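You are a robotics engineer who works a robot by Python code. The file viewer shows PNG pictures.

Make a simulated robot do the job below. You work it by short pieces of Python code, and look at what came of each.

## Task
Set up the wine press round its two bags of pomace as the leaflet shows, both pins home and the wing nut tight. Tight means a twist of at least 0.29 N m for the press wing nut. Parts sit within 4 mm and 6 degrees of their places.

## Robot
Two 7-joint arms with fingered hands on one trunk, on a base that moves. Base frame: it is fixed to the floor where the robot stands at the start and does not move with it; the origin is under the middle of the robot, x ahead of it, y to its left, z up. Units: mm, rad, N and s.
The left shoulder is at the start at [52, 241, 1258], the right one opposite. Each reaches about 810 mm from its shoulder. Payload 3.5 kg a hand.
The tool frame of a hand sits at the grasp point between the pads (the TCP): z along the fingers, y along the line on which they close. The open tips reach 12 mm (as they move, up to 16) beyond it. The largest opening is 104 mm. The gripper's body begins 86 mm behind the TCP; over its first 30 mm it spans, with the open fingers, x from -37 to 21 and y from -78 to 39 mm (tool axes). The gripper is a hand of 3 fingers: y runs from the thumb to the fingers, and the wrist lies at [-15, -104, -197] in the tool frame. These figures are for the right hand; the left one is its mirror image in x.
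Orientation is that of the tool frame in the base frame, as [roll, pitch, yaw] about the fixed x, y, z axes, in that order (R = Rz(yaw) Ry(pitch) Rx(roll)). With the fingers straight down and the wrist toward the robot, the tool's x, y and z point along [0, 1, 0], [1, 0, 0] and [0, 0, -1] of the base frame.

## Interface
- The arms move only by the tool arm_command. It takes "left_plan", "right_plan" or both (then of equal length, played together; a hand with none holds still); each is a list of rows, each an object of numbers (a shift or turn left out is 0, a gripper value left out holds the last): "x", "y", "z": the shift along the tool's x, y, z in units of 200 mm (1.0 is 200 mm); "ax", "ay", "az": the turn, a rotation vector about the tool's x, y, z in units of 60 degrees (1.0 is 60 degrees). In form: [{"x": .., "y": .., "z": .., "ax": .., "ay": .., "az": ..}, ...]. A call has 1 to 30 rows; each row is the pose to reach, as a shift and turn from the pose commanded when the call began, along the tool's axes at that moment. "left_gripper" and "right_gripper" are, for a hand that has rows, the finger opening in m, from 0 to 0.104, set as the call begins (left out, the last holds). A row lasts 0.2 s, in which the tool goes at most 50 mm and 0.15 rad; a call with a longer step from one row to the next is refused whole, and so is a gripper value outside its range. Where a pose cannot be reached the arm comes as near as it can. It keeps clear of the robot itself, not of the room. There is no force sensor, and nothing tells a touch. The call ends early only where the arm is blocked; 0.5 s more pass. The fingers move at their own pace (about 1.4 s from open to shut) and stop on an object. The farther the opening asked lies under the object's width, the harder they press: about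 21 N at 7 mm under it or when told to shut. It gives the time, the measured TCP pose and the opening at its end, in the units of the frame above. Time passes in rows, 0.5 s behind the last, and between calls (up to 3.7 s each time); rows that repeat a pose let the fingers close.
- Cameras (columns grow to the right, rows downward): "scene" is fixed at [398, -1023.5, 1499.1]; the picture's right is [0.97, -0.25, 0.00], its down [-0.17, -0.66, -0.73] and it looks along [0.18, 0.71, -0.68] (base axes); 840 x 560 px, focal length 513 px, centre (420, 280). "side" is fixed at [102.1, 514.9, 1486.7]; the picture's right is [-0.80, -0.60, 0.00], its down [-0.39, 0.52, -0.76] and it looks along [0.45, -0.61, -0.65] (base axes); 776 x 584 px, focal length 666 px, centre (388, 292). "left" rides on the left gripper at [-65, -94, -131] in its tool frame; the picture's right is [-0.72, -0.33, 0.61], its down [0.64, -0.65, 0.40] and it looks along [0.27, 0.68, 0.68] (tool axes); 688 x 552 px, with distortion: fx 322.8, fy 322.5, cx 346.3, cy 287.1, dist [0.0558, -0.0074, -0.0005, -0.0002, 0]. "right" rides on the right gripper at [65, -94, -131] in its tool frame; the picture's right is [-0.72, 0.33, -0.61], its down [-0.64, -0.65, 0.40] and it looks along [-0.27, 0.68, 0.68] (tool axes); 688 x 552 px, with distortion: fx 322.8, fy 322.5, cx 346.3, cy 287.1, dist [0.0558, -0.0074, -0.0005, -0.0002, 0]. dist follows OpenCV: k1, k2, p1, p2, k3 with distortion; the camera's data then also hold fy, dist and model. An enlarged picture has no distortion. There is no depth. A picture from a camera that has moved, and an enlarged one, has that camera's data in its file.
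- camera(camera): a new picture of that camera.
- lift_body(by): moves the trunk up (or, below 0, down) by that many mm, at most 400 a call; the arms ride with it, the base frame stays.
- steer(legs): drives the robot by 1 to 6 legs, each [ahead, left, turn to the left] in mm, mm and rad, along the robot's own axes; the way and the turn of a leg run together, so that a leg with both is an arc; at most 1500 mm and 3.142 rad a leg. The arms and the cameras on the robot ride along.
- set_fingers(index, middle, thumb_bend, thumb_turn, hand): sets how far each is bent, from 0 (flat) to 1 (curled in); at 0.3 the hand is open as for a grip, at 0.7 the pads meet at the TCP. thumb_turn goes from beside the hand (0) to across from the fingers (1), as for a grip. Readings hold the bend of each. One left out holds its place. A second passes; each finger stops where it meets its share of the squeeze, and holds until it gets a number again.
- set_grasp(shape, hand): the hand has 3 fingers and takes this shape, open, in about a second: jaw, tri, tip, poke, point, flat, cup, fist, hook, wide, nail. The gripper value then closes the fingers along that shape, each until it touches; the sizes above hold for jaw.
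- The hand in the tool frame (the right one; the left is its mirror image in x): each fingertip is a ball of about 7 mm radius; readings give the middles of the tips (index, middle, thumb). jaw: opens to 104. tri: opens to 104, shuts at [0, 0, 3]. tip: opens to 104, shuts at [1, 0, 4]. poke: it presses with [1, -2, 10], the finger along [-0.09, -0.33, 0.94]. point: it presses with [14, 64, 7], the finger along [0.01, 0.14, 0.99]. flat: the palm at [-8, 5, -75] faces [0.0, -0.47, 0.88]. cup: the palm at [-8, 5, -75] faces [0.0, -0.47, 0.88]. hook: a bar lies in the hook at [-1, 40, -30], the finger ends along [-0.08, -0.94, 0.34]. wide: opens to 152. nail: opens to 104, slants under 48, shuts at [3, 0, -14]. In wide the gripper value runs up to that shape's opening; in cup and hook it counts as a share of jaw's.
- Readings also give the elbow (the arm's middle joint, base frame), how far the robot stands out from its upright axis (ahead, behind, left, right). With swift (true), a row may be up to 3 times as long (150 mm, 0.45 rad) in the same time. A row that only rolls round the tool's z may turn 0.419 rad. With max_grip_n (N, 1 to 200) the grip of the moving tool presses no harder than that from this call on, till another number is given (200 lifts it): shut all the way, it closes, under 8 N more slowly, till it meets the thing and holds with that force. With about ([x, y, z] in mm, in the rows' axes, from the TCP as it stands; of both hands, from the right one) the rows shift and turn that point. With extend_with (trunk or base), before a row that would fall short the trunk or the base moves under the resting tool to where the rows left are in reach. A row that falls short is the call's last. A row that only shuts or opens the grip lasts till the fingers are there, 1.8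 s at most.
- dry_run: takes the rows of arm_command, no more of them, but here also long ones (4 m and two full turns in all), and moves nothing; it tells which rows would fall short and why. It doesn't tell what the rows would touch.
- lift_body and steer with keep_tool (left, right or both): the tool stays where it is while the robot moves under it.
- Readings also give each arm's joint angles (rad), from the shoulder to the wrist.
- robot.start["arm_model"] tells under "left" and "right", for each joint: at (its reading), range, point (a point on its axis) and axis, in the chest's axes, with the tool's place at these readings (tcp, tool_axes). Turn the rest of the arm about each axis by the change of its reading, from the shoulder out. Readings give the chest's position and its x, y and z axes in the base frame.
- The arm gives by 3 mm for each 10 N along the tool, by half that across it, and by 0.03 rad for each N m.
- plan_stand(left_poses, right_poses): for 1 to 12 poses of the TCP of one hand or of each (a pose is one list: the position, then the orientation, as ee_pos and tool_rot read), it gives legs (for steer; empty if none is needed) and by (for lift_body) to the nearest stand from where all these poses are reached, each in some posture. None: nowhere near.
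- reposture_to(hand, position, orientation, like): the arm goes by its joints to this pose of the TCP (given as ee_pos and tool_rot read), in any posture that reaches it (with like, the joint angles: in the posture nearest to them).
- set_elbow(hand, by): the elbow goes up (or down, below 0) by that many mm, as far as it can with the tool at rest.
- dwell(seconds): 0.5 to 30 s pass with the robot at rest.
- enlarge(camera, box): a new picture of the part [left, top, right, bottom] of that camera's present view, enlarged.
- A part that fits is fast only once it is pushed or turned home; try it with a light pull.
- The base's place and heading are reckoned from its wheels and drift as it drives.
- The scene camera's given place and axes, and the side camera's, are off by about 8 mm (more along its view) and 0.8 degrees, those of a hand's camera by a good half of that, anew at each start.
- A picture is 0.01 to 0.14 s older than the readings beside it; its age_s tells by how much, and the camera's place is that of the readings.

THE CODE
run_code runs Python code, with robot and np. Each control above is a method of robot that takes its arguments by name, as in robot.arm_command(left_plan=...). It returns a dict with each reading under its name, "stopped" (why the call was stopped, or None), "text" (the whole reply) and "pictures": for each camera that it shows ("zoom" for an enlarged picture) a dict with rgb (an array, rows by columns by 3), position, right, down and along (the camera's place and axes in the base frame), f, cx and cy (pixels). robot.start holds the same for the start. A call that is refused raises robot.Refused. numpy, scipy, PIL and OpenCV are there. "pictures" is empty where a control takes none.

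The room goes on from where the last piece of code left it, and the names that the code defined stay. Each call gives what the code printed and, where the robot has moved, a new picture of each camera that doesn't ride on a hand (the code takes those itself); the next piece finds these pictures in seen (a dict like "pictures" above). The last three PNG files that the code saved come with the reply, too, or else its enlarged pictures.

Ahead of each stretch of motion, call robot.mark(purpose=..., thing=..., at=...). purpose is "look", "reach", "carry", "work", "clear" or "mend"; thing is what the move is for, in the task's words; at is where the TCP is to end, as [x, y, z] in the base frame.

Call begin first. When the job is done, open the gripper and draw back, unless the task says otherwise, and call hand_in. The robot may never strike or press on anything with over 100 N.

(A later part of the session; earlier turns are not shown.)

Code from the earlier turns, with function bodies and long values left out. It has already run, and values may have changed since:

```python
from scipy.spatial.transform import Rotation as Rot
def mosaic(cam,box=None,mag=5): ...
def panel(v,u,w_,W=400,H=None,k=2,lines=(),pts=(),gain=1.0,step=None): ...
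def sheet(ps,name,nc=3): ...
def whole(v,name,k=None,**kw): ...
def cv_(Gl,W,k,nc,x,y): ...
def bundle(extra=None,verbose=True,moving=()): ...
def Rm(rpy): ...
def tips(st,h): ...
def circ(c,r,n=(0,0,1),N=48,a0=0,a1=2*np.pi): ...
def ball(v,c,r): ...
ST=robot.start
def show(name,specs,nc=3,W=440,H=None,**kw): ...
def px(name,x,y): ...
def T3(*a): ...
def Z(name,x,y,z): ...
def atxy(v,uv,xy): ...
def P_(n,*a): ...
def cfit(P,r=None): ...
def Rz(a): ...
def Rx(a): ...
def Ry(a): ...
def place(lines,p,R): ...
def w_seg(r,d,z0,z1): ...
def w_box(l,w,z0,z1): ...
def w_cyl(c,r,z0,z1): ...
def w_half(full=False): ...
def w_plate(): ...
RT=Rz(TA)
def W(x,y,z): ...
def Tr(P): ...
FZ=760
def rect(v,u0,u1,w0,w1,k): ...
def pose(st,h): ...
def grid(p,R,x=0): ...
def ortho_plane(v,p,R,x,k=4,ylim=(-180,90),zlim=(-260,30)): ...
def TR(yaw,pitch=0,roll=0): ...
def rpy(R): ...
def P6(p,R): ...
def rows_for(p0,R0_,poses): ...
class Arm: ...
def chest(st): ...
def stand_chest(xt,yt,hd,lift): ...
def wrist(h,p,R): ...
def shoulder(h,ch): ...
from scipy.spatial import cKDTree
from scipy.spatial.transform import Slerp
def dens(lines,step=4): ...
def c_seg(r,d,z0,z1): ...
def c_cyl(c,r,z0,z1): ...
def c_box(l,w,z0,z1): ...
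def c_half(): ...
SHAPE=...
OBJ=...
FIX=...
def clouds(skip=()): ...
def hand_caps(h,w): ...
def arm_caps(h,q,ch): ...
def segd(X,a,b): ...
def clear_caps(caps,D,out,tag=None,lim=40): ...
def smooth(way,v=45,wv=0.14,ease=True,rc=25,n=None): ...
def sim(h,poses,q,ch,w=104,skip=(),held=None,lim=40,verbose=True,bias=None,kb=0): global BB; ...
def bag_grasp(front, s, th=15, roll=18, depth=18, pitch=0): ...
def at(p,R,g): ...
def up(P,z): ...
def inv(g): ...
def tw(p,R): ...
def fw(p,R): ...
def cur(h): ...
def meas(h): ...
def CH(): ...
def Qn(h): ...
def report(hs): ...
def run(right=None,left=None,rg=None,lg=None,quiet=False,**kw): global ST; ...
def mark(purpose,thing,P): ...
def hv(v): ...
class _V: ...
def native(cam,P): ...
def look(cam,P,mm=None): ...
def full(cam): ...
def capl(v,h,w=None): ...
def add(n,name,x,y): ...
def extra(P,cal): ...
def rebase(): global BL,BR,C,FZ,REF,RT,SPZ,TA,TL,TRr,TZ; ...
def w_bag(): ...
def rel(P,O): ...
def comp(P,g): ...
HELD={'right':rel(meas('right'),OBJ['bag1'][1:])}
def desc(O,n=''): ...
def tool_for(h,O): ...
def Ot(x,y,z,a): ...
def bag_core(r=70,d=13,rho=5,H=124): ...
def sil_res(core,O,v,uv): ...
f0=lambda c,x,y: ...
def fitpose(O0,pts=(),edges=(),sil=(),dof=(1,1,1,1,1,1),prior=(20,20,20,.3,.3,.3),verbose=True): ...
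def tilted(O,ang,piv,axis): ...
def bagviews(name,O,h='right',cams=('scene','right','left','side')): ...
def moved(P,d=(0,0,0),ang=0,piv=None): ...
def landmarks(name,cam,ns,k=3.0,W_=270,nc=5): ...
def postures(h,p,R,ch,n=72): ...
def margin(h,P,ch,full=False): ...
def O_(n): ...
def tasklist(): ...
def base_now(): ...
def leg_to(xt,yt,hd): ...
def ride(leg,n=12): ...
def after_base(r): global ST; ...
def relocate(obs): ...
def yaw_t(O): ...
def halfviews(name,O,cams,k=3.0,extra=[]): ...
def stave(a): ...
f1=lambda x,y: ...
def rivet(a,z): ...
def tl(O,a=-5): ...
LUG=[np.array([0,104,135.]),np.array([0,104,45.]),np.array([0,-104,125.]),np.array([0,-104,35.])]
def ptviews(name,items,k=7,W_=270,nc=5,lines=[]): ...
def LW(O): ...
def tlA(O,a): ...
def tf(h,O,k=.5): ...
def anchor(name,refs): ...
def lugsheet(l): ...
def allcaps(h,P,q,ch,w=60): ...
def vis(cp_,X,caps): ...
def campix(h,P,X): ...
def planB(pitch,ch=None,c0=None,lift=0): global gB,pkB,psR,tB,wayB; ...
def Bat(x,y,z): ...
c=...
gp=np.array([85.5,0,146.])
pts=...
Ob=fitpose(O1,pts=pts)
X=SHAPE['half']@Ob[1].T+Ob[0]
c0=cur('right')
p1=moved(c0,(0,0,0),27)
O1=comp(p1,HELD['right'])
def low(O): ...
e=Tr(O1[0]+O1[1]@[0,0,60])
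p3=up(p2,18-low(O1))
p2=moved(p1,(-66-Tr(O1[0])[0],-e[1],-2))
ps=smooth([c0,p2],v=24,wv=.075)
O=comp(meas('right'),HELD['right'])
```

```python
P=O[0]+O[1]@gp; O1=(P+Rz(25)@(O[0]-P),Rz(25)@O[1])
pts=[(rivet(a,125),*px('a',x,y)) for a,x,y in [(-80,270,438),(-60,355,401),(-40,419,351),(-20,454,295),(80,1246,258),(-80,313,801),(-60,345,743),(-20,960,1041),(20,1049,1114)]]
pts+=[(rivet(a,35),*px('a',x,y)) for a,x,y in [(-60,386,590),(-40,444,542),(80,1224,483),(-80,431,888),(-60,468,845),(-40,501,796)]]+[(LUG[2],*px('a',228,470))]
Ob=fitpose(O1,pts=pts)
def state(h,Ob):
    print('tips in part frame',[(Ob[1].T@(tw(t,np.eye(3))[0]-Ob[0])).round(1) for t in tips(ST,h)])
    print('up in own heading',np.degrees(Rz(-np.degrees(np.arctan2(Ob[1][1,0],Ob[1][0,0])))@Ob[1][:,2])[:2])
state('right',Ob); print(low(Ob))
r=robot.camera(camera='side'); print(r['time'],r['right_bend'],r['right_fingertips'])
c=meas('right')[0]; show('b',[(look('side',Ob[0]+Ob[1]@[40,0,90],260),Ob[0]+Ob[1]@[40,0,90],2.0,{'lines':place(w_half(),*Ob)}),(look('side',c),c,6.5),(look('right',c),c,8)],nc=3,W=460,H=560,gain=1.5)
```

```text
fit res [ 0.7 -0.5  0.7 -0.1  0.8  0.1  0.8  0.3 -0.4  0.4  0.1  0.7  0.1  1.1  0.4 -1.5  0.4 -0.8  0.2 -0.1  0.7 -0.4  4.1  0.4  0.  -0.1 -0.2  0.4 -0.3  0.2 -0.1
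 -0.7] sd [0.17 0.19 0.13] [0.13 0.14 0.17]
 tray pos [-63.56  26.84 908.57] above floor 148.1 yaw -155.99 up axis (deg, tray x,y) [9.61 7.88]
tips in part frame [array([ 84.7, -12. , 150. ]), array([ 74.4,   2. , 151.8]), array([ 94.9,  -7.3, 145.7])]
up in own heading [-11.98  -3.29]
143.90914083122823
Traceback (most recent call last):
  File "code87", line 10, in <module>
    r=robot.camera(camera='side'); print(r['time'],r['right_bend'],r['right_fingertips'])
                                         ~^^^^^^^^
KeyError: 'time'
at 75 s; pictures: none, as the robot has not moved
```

```python
HELD['right']=rel(meas('right'),Ob); c0=cur('right')
D_=clouds(('halfB',)); TRS={o:cKDTree(D_[o]) for o in('bag1','bag2','halfA','spindle','tray','sock')}
piv=Ob[0]+Ob[1]@[85,-8,149]; print('pivot',Tr(piv),'tcp',Tr(c0[0]))
def Bvar(px_,py_,dz,yaw): 
    R=Rz(yaw-204); p=W(px_,py_,piv[2]+dz); return (p+R@(Ob[0]-piv),R@Ob[1])
def clr(O): X=SHAPE['half'][::2]@O[1].T+O[0]; return {o:t.query(X,distance_upper_bound=60)[0].min() for o,t in TRS.items()}
for px_ in (-112,-122,-132):
  for py_ in (0,8,16):
    s_=''
    for yaw in (163,170,180,193,198):
        cs=[clr(Bvar(px_,py_,dz,yaw)) for dz in (-25,-60,-100,-115,-128)]
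        s_+=f" | {yaw}: bag {min(min(c['bag1'],c['bag2']) for c in cs):4.0f} A {min(c['halfA'] for c in cs):4.0f} rim {cs[-1]['tray']:3.0f}"
    print(px_,py_,s_)
```

```text
pivot [-117.83   20.78 1071.38] tcp [-118.51   18.04 1075.5 ]
-112 0  | 163: bag    0 A   10 rim  14 | 170: bag    1 A   14 rim  14 | 180: bag   10 A   20 rim  15 | 193: bag    7 A    4 rim   9 | 198: bag    1 A    1 rim   6
-112 8  | 163: bag    0 A    6 rim  13 | 170: bag    1 A    9 rim  14 | 180: bag   17 A   18 rim  13 | 193: bag    1 A    3 rim   6 | 198: bag    0 A    1 rim   5
-112 16  | 163: bag    1 A    6 rim  14 | 170: bag    8 A    5 rim  14 | 180: bag   16 A   19 rim  11 | 193: bag    1 A    4 rim   4 | 198: bag    0 A    6 rim   4
-122 0  | 163: bag    0 A   18 rim  17 | 170: bag    1 A   22 rim  13 | 180: bag   15 A   30 rim  11 | 193: bag   10 A   13 rim   5 | 198: bag    1 A    5 rim   5
-122 8  | 163: bag    1 A   15 rim  15 | 170: bag    5 A   17 rim  14 | 180: bag   22 A   28 rim  10 | 193: bag    3 A   12 rim   5 | 198: bag    1 A    6 rim   4
-122 16  | 163: bag    2 A   12 rim  13 | 170: bag   12 A   14 rim  12 | 180: bag   21 A   29 rim   8 | 193: bag    1 A   12 rim   4 | 198: bag    1 A   11 rim   4
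-132 0  | 163: bag    1 A   27 rim  15 | 170: bag    4 A   30 rim  13 | 180: bag   21 A   39 rim   9 | 193: bag   14 A   23 rim   5 | 198: bag    4 A   14 rim   5
-132 8  | 163: bag    1 A   25 rim  14 | 170: bag   10 A   26 rim  11 | 180: bag   28 A   38 rim   7 | 193: bag    7 A   22 rim   4 | 198: bag    1 A   15 rim   5
-132 16  | 163: bag    5 A   20 rim  12 | 170: bag   17 A   24 rim  10 | 180: bag   26 A   39 rim   5 | 193: bag    1 A   22 rim   4 | 198: bag    1 A   19 rim   6
at 75 s; pictures: none, as the robot has not moved
```

```python
mark('mend','front half of the basket',c0)
r=robot.dwell(seconds=0.6); ST=r; report(['right'])
halfviews('a',Ob,('side','right'),k=2.6)
```

```text
t=75.4 right at [ 428.35 -159.33 1074.8 ] tray [-118.49   17.95 1074.8 ] err [ 0.03 -0.08 -0.7 ] rot [-0.04  0.04 -0.13] w 4.1 bend [0.71, 0.67, 0.68, 1.0]
   tips [[6.5, 4.4, 2.8], [-13.1, 11.3, 3.9], [2.0, -8.1, 2.1]] q [ 1.47  0.39 -1.41  2.17  0.72 -1.45  1.21] elbow(tray) [-199. -337. 1209.]
at 75 s; pictures: scene, side, a.png
```

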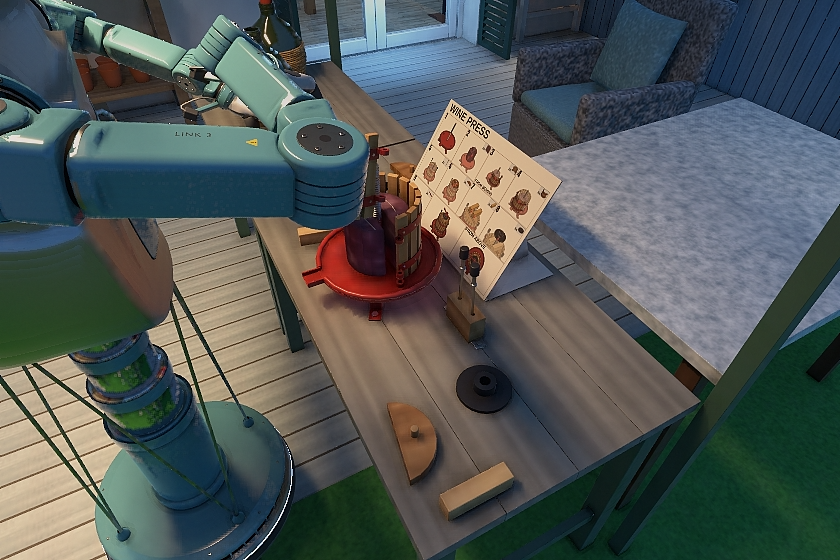

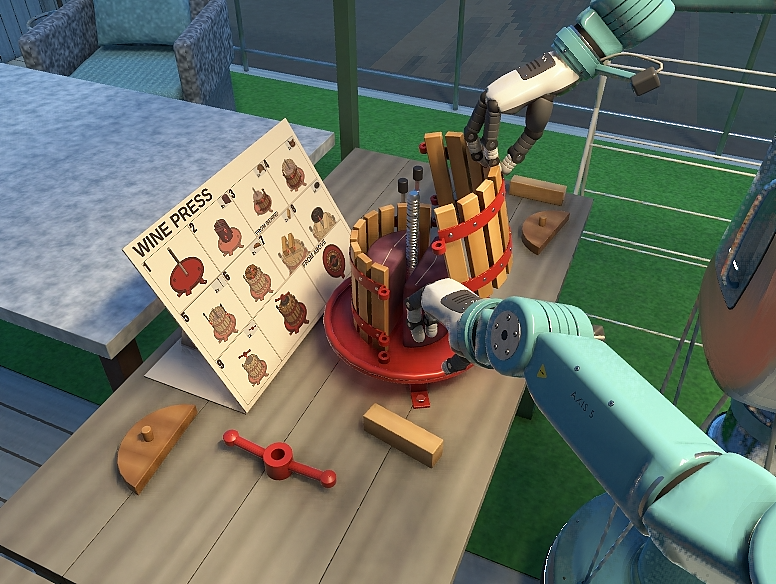

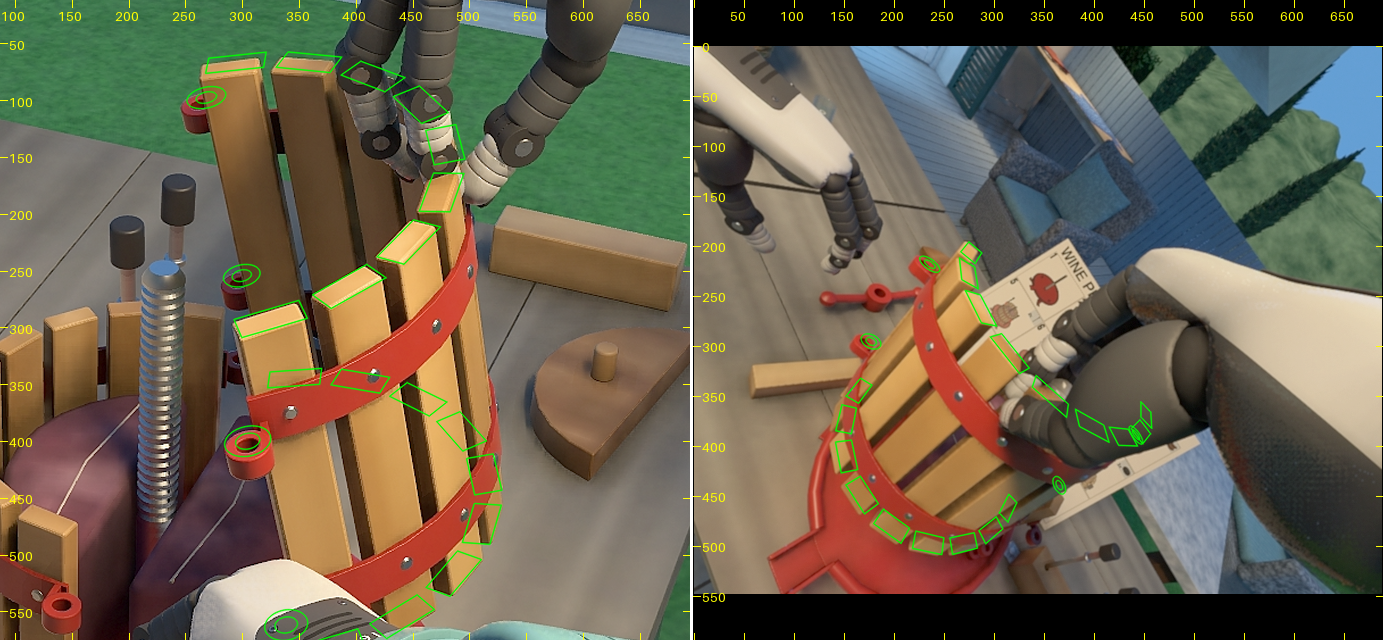

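```python
def minjerk(a,b,n):
    sl=Slerp([0,1],Rot.from_matrix([a[1],b[1]])); t=np.arange(1,n+1)/n; s_=np.clip(.5-.5*np.cos(np.pi*t),0,1)
    return [(a[0]+(b[0]-a[0])*u,sl(u).as_matrix()) for u in s_]
e=Tr(piv); p2=moved(c0,(-133-e[0],6-e[1],-4),-20,piv)
ps=minjerk(c0,p2,10)
sim('right',ps,Qn('right'),CH(),w=6,held=('halfB',*HELD['right']))
run(right=ps)
O=comp(meas('right'),HELD['right']); halfviews('a',O,('side','scene','left','right'),k=2.6)
```

```text
right rows 10 ikerr 0.0 q_end [ 1.46  0.27 -1.43  2.21  0.65 -1.82  1.56] margin [1.49 0.68 1.13 0.3  2.14 0.19 1.44] elbow_end(tray) [-192. -303. 1203.] maxdq 0.06
    [(29.8, 'halfB-bag1', 2), (32.7, 'halfB-spindle', 0), (34.1, 'halfB-halfA', 1)]
t=77.5 right at [ 415.91 -176.   1070.7 ] tray [-134.34    4.48 1070.7 ] err [ 0.04  0.86 -0.8 ] rot [-0.26 -0.12  0.1 ] w 3.4 bend [0.71, 0.66, 0.69, 1.0]
   tips [[6.1, 2.9, 2.4], [-8.3, 12.9, 3.8], [-1.3, -8.3, 1.8]] q [ 1.46  0.27 -1.44  2.21  0.64 -1.82  1.56] elbow(tray) [-193. -303. 1204.]
at 78 s; pictures: scene, side, a.png
```

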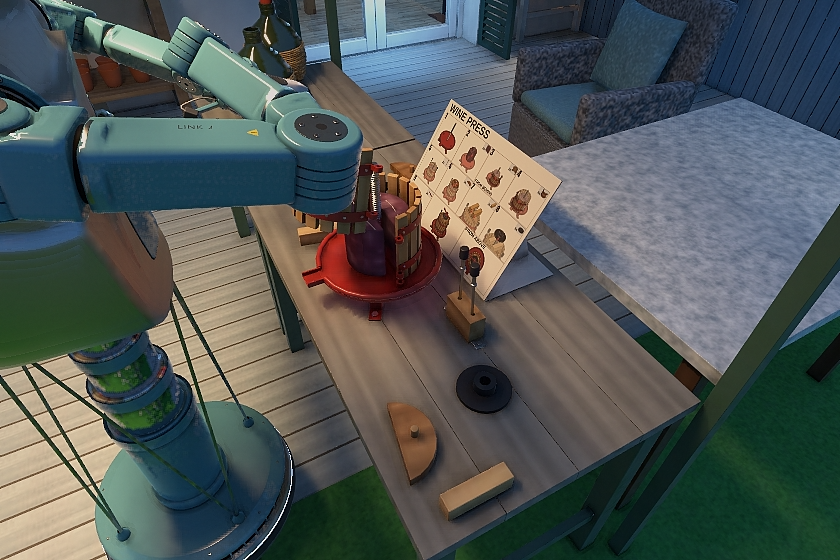

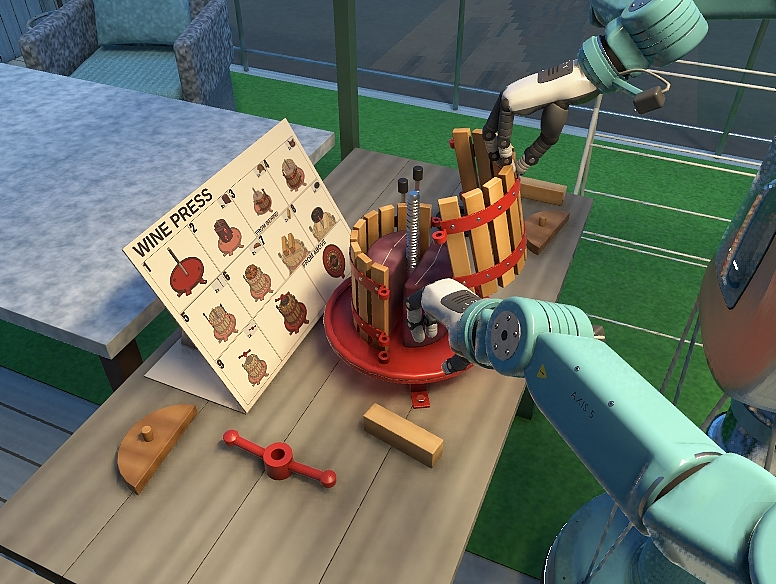

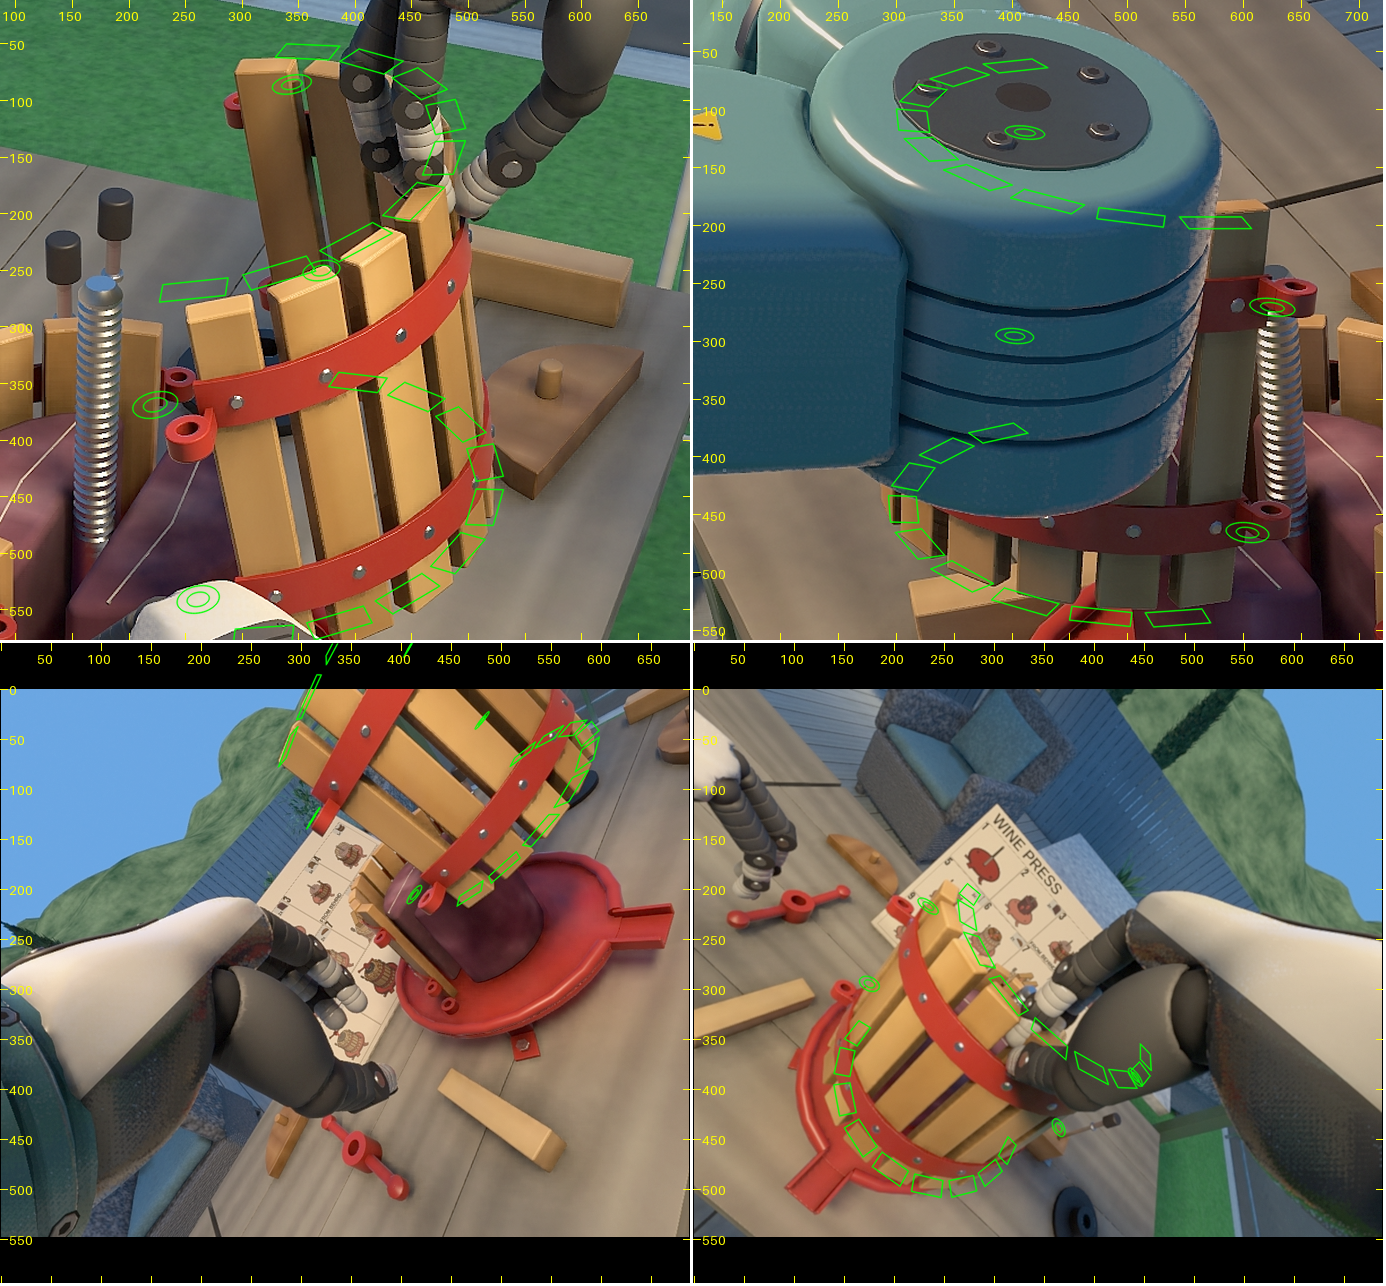

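View /tmp/a.png

```text
The path /tmp/a.png does not exist. Please provide a valid path.
```

```python
import inspect
import os; print(os.getcwd())
Rz_=None
pts=[(rivet(a,z),*px('a',x,y)) for a,z,x,y in [(-80,125,237,403),(-60,125,327,377),(-40,125,401,335),(-20,125,450,286),(-80,35,276,597),(-60,35,359,573),(-40,35,429,532),(80,125,1238,305),(80,35,1216,528),(60,35,1133,531),(-80,125,333,785),(-60,125,365,731),(-80,35,444,873),(-60,35,483,834),(-20,125,960,1047),(-40,125,923,998)]]
Ob=fitpose(O,pts=pts); state('right',Ob); print('low',low(Ob)); report(['right','left'])
halfviews('a',Ob,['side','scene','left','right'],k=2.6)
```

```text
/workdir/runs/start0
fit res [ 0.4 -0.3  0.3 -0.3  0.6  0.1  0.8  0.   0.3 -0.5  0.6 -0.6  0.4 -0.2 -0.2  0.2  0.4  0.1  0.6  0.5  0.3  1.1 -0.1  1.  -0.2  0.1 -0.5  0.3 -0.3 -0.8  0.2
 -0.8] sd [0.15 0.19 0.12] [0.13 0.12 0.13]
 tray pos [-79.2    2.51 903.68] above floor 143.2 yaw -166.88 up axis (deg, tray x,y) [11.48  5.4 ]
tips in part frame [array([ 84.4, -13.4, 151.1]), array([ 75.1,   1.4, 152.8]), array([ 95.3,  -6.6, 147.2])]
up in own heading [-12.41  -2.65]
low 140.06404137856464
t=77.5 right at [ 415.91 -176.   1070.7 ] tray [-134.34    4.48 1070.7 ] err [ 0.04  0.86 -0.8 ] rot [-0.26 -0.12  0.1 ] w 3.4 bend [0.71, 0.66, 0.69, 1.0]
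   tips [[6.1, 2.9, 2.4], [-8.3, 12.9, 3.8], [-1.3, -8.3, 1.8]] q [ 1.46  0.27 -1.44  2.21  0.64 -1.82  1.56] elbow(tray) [-193. -303. 1204.]
t=77.5 left at [381.15  35.99 939.6 ] tray [-120.93  218.88  939.6 ] err [-0.3  0.4 -0.9] rot [0. 0. 0.] w 31.8 bend [0.57, 0.57, 0.58, 1.0]
   tips [[-6.2, 24.2, 4.2], [11.4, 24.5, 3.5], [-0.5, -24.9, 2.6]] q [ 0.47  1.26 -0.86  2.19  0.67 -0.47  0.47] elbow(tray) [-443.  508. 1162.]
at 78 s; pictures: a.png
```

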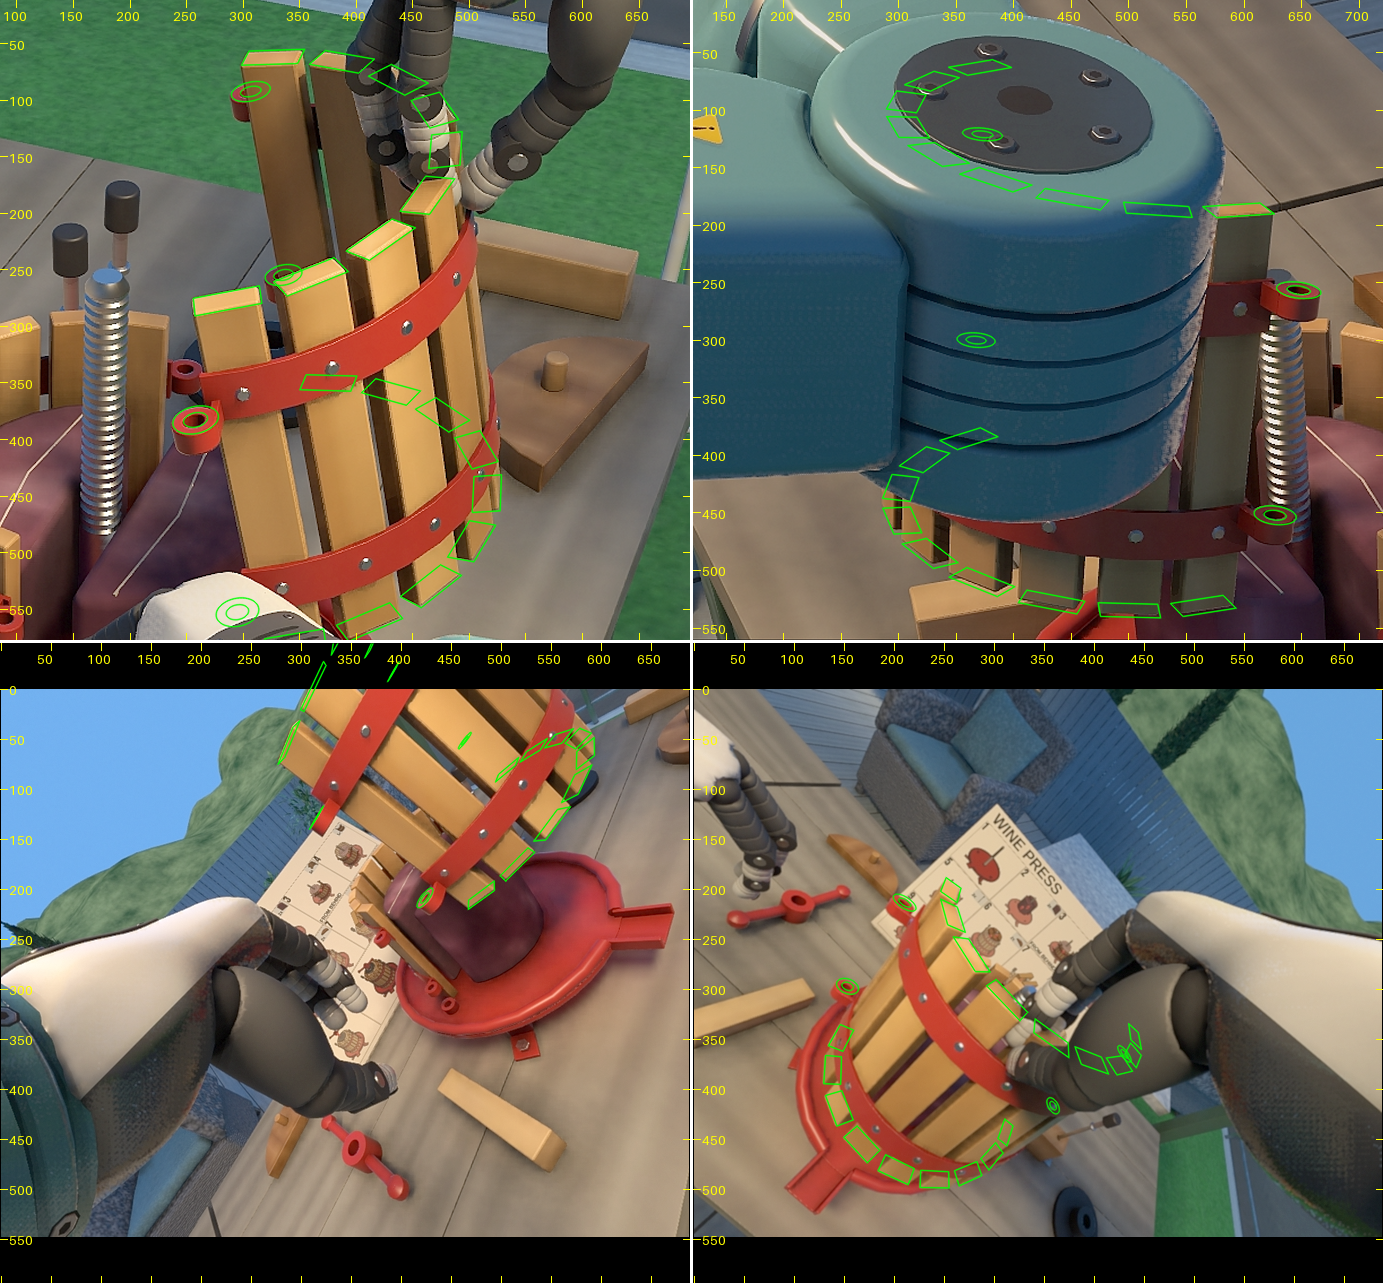

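```python
OBJ['halfB']=(OBJ['halfB'][0],*Ob); HELD['right']=rel(cur('right'),Ob)
print(TRS.keys(), FIX.keys(), {n:(Tr(o[1]).round(1)) for n,o in OBJ.items()})
P0=cur('right')
for dx,dy,da in [(0,0,0),(0,-4,0),(0,0,-5),(0,0,-10),(-5,-4,-10),(0,-4,-10),(0,-4,-20),(0,-4,-44)]:
    out={}
    for dz in range(0,-126,-10):
        Pn=moved(P0,(dx,dy,dz),da); c=clr(comp(Pn,HELD['right']))
        for k,v in c.items(): out[k]=min(out.get(k,99),round(v,1))
    On=comp(Pn,HELD['right'])
    print(dx,dy,da,out,'origin',Tr(On[0]).round(1),[Tr(l).round(0)[:2] for l in LW(On)])
# tray profile
X=FIX['tray'] if 'tray' in FIX else None
if X is not None:
    Y=Tr(X); r_=np.hypot(Y[:,0],Y[:,1]); print(np.unique(np.round(r_[Y[:,2]>FZ+5])))
```

```text
dict_keys(['bag1', 'bag2', 'halfA', 'spindle', 'tray', 'sock']) dict_keys(['spindle', 'tray', 'sock', 'leaflet', 'holder', 'airlock']) {'bag1': array([ -0.4,  -0.1, 760.1]), 'bag2': array([  0. ,   0. , 760.4]), 'halfA': array([  0.2,  -0.4, 760. ]), 'halfB': array([-79.2,   2.5, 903.7]), 'plateR': array([-162.2, -397.4,  700.2]), 'plateL': array([218.7, 338.3, 700.1]), 'blockR': array([ -82.5, -534.3,  700.2]), 'blockL': array([-67.1, 191. , 700.1]), 'disc': array([  39.1, -372.1,  700.2]), 'nut': array([ 71.8, 299.3, 700.1]), 'pin1': array([  92.6, -192.8,  703.5]), 'pin2': array([  87.4, -242.8,  703.5])}
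0 0 0 {'bag1': np.float64(9.8), 'bag2': np.float64(45.3), 'halfA': np.float64(22.2), 'spindle': 99, 'tray': np.float64(8.3), 'sock': np.float64(57.9)} origin [-79.2   2.5 783.7] [array([-28., -86.]), array([-46., -94.]), array([-79., 115.]), array([-97., 107.])]
0 -4 0 {'bag1': np.float64(13.1), 'bag2': np.float64(46.8), 'halfA': np.float64(22.9), 'spindle': 99, 'tray': np.float64(8.3), 'sock': np.float64(57.1)} origin [-79.2  -1.5 783.7] [array([-28., -90.]), array([-46., -98.]), array([-79., 111.]), array([-97., 103.])]
0 0 -5 {'bag1': np.float64(19.6), 'bag2': np.float64(55.1), 'halfA': np.float64(31.8), 'spindle': 99, 'tray': np.float64(8.7), 'sock': 99} origin [-79.5  -2.3 783.7] [array([-36., -95.]), array([ -54., -102.]), array([-69., 110.]), array([-88., 103.])]
0 0 -10 {'bag1': np.float64(29.5), 'bag2': 99, 'halfA': np.float64(38.6), 'spindle': 99, 'tray': np.float64(9.6), 'sock': 99} origin [-80.2  -7.1 783.7] [array([ -45., -103.]), array([ -64., -108.]), array([-60., 104.]), array([-79.,  99.])]
-5 -4 -10 {'bag1': np.float64(31.8), 'bag2': 99, 'halfA': np.float64(42.6), 'spindle': 99, 'tray': np.float64(9.2), 'sock': 99} origin [-85.2 -11.1 783.7] [array([ -50., -107.]), array([ -69., -112.]), array([-65., 100.]), array([-84.,  95.])]
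0 -4 -10 {'bag1': np.float64(28.5), 'bag2': 99, 'halfA': np.float64(38.6), 'spindle': 99, 'tray': np.float64(10.7), 'sock': 99} origin [-80.2 -11.1 783.7] [array([ -45., -107.]), array([ -64., -112.]), array([-60., 100.]), array([-79.,  95.])]
0 -4 -20 {'bag1': np.float64(10.6), 'bag2': np.float64(53.1), 'halfA': np.float64(31.1), 'spindle': 99, 'tray': np.float64(15.2), 'sock': 99} origin [-82.9 -20.4 783.7] [array([ -65., -121.]), array([ -84., -123.]), array([-44.,  85.]), array([-64.,  84.])]
0 -4 -44 {'bag1': np.float64(0.5), 'bag2': np.float64(24.2), 'halfA': np.float64(35.4), 'spindle': np.float64(21.7), 'tray': np.float64(22.3), 'sock': 99} origin [-95.5 -39.6 783.7] [array([-120., -139.]), array([-139., -133.]), array([-17.,  41.]), array([-36.,  48.])]
[128. 129. 136. 137. 138. 139. 142. 143. 146. 147. 150. 151. 154. 155. 158. 159. 162. 163. 166. 167. 170. 171. 174. 175. 178. 179.]
at 78 s; pictures: none, as the robot has not moved
```

```python
P0=cur('right'); P1=moved(P0,(0,2,-122),-10)
ps=minjerk(P0,P1,12)
q,_=sim('right',ps,Qn('right'),CH(),4,held=('halfB',*HELD['right']),skip=('halfB',))
mark('carry','front half of the basket',P1)
run(right=ps+[P1])
O=comp(cur('right'),HELD['right']); desc(O)
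halfviews('a',O,['side','scene','left','right'],k=2.6)
```

```text
right rows 12 ikerr 0.0 q_end [ 1.25  0.21 -1.68  2.05  0.35 -1.78  1.76] margin [1.51 0.62 0.89 0.3  2.22 0.19 1.24] elbow_end(tray) [-210. -285. 1136.] maxdq 0.04
    [(7.5, 'halfB-tray', 11), (27.5, 'halfB-bag1', 11), (37.8, 'halfB-halfA', 11)]
t=80.3 right at [ 415.41 -175.69  947.6 ] tray [-134.76    4.88  947.6 ] err [-0.01 -0.79 -1.9 ] rot [-0.1   0.15 -0.04] w 3.8 bend [0.71, 0.66, 0.69, 1.0]
   tips [[6.4, 4.1, 2.7], [-7.0, 11.8, 4.4], [1.6, -8.1, 3.1]] q [ 1.26  0.21 -1.69  2.05  0.35 -1.78  1.77] elbow(tray) [-210. -284. 1135.]
 tray pos [-80.24  -5.08 781.68] above floor 21.2 yaw -176.88 up axis (deg, tray x,y) [12.24  3.32]
at 80 s; pictures: scene, side, a.png
```

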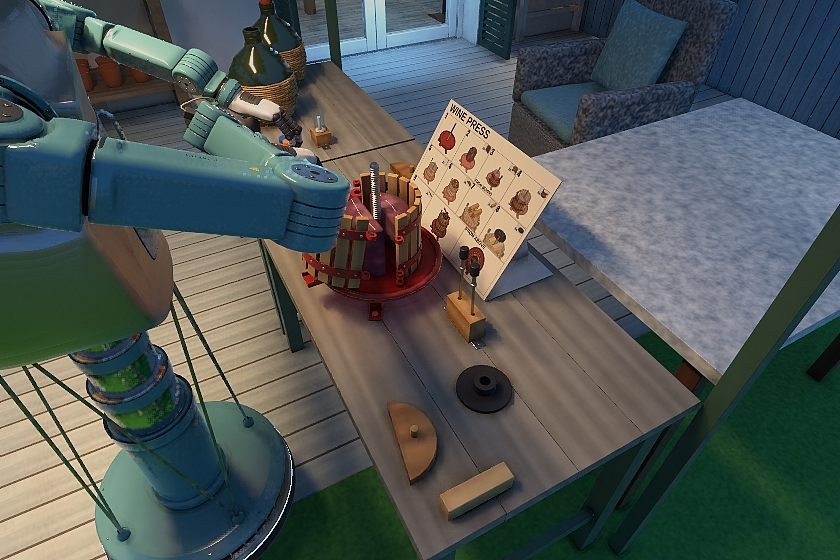

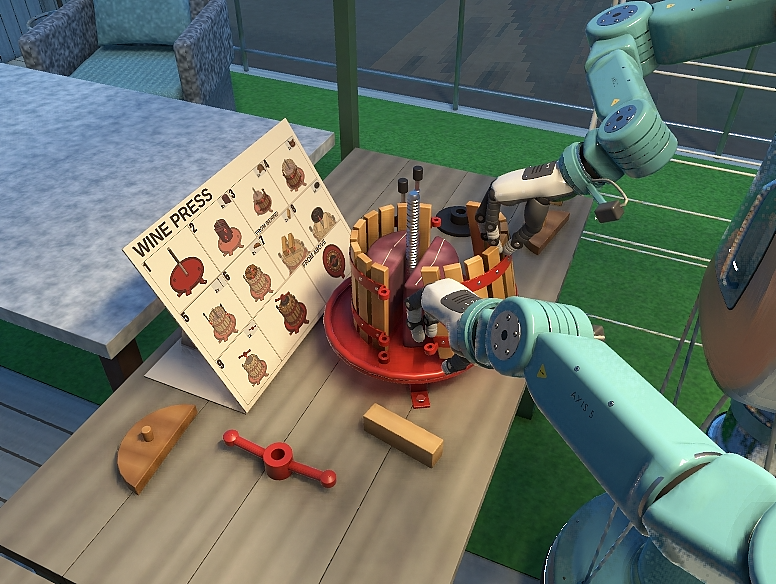

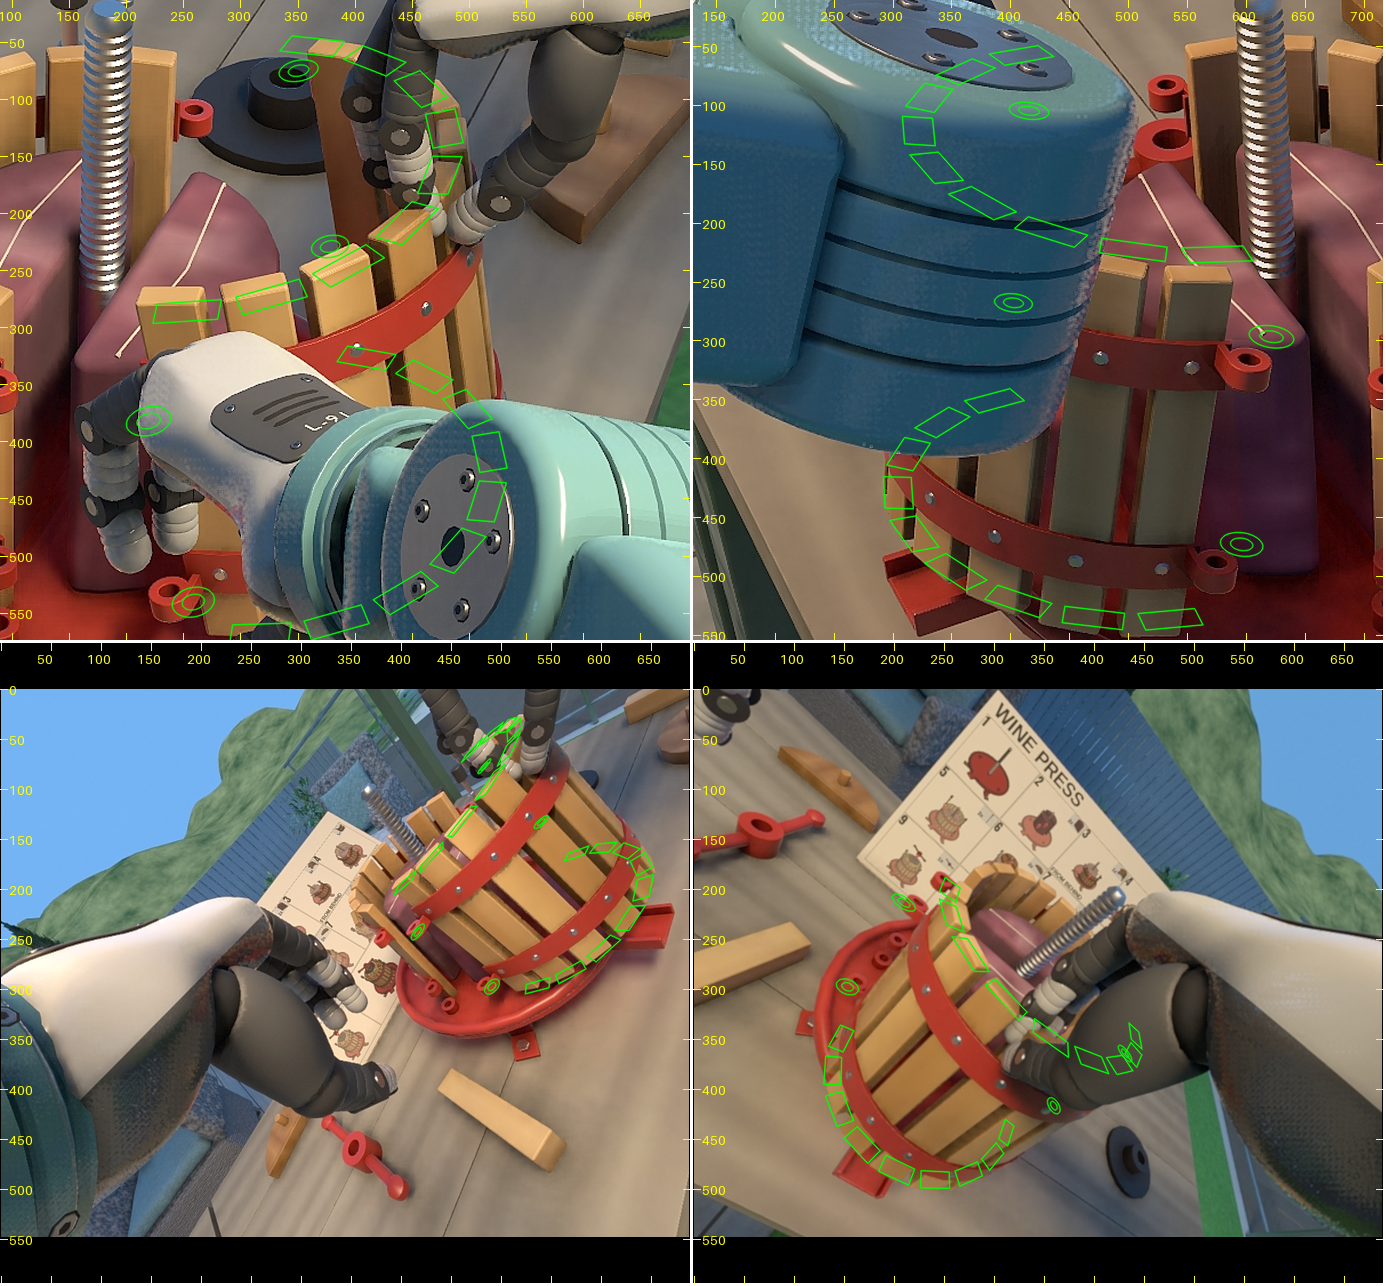

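```python
pts=[(rivet(a,z),*px('a',x,y)) for a,z,x,y in [(-40,125,357,350),(-20,125,426,308),(0,125,470,259),(-80,35,220,574),(80,125,1191,367),(60,125,1100,358),(80,35,1161,568),(60,35,1075,561),(40,35,994,536),(20,35,931,497),(-80,125,428,911),(-60,125,458,889),(-40,125,495,856),(-20,125,530,817),(-80,35,501,971),(-60,35,536,956),(-40,35,573,932),(-20,35,608,897),(-20,125,957,1039),(-40,125,926,989),(0,125,1001,1083),(0,35,908,1155),(-20,35,871,1119)]]
Ob=fitpose(O,pts=pts); state('right',Ob); print('low',low(Ob)); print(clr(Ob)); print([Tr(l).round(1) for l in LW(Ob)])
```

```text
fit res [ 0.9 -0.2  1.  -0.1  0.5 -0.3  1.  -0.1  0.1  0.1  0.1 -0.   0.4  0.3  0.1  0.1 -0.   0.3 -0.5  0.7 -0.1  0.3 -0.4  0.9 -1.3  0.5 -1.8 -0.6 -0.1 -0.  -1.
  1.1  0.  -0.5 -0.9  0.3 -0.5  0.  -0.3 -0.1 -0.2  0.2  0.6  0.5 -0.1  0.4] sd [0.11 0.11 0.12] [0.1  0.09 0.09]
 tray pos [-81.25  -6.27 781.21] above floor 20.8 yaw 177.54 up axis (deg, tray x,y) [12.32  1.32]
tips in part frame [array([ 83.8, -10.7, 150.3]), array([ 75.3,   2.3, 151.3]), array([ 94.8,  -5.3, 145.4])]
up in own heading [-12.25  -1.84]
low 18.76642482889372
{'bag1': np.float64(24.985974437426638), 'bag2': np.float64(inf), 'halfA': np.float64(34.073033971158495), 'spindle': np.float64(inf), 'tray': np.float64(10.05638324949684), 'sock': np.float64(inf)}
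[array([ -56. , -107. ,  916.3]), array([ -75.3, -109.1,  828.4]), array([-50.6, 100.5, 900. ]), array([-70. ,  98.4, 812.1])]
at 80 s; pictures: none, as the robot has not moved
```

```python
OBJ['halfB']=(OBJ['halfB'][0],*Ob); HELD['right']=rel(cur('right'),Ob)
P0=cur('right'); piv=Ob[0]+Ob[1]@[85,-2,149]
ax=RT@np.array([0,-1.,0])
def rotabout(P,ang,piv,axis):
    Rr=Rot.from_rotvec(np.radians(ang)*np.array(axis,float)).as_matrix(); return (piv+Rr@(P[0]-piv),Rr@P[1])
P1=moved(rotabout(P0,10,piv,ax),(26,4,-3),1.5)
desc(comp(P1,HELD['right']),'follows'); print(clr(comp(P1,HELD['right'])))
O2=moved(Ob,(26,4,-3)); desc(O2,'no follow'); print(clr(O2))
ps=minjerk(P0,P1,9)
q,_=sim('right',ps,Qn('right'),CH(),4,held=('halfB',*HELD['right']),skip=('halfB',))
```

```text
follows tray pos [-27.33  -0.12 789.52] above floor 29.1 yaw 179.09 up axis (deg, tray x,y) [2.38 1.38]
{'bag1': np.float64(13.986777579433923), 'bag2': np.float64(40.31043917819358), 'halfA': np.float64(8.787789979403517), 'spindle': np.float64(inf), 'tray': np.float64(22.83983314072945), 'sock': np.float64(29.541082838239127)}
no follow tray pos [-55.25  -2.27 778.21] above floor 17.8 yaw 177.54 up axis (deg, tray x,y) [12.32  1.32]
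{'bag1': np.float64(15.70199729625998), 'bag2': np.float64(44.77450303604009), 'halfA': np.float64(7.744341156082254), 'spindle': np.float64(inf), 'tray': np.float64(13.567168766748562), 'sock': np.float64(40.53620490167317)}
right rows 9 ikerr 0.1 q_end [ 1.27  0.2  -1.79  2.01  0.15 -1.75  1.8 ] margin [1.7  0.6  0.78 0.46 2.52 0.22 1.2 ] elbow_end(tray) [-209. -282. 1137.] maxdq 0.03
    [(8.8, 'halfB-halfA', 8), (10.6, 'halfB-tray', 0), (14.1, 'halfB-bag1', 8), (29.5, 'halfB-sock', 8)]
at 80 s; pictures: none, as the robot has not moved
```

```python
mark('carry','front half of the basket',P1)
run(right=ps+[P1])
O=comp(cur('right'),HELD['right']); desc(O)
halfviews('a',O,['side','scene','left','right'],k=2.6)
```

```text
t=82.6 right at [ 438.94 -164.85  945.3 ] tray [-109.41   10.2   945.3 ] err [-0.18  0.52 -0.7 ] rot [-0.13  0.17 -0.04] w 4.2 bend [0.71, 0.66, 0.68, 1.0]
   tips [[6.4, 4.1, 2.7], [-7.0, 11.8, 4.4], [0.7, -7.9, 2.0]] q [ 1.26  0.2  -1.78  2.    0.15 -1.75  1.79] elbow(tray) [-212. -282. 1133.]
 tray pos [-27.33  -0.12 789.52] above floor 29.1 yaw 179.09 up axis (deg, tray x,y) [2.38 1.38]
at 83 s; pictures: scene, side, a.png
```

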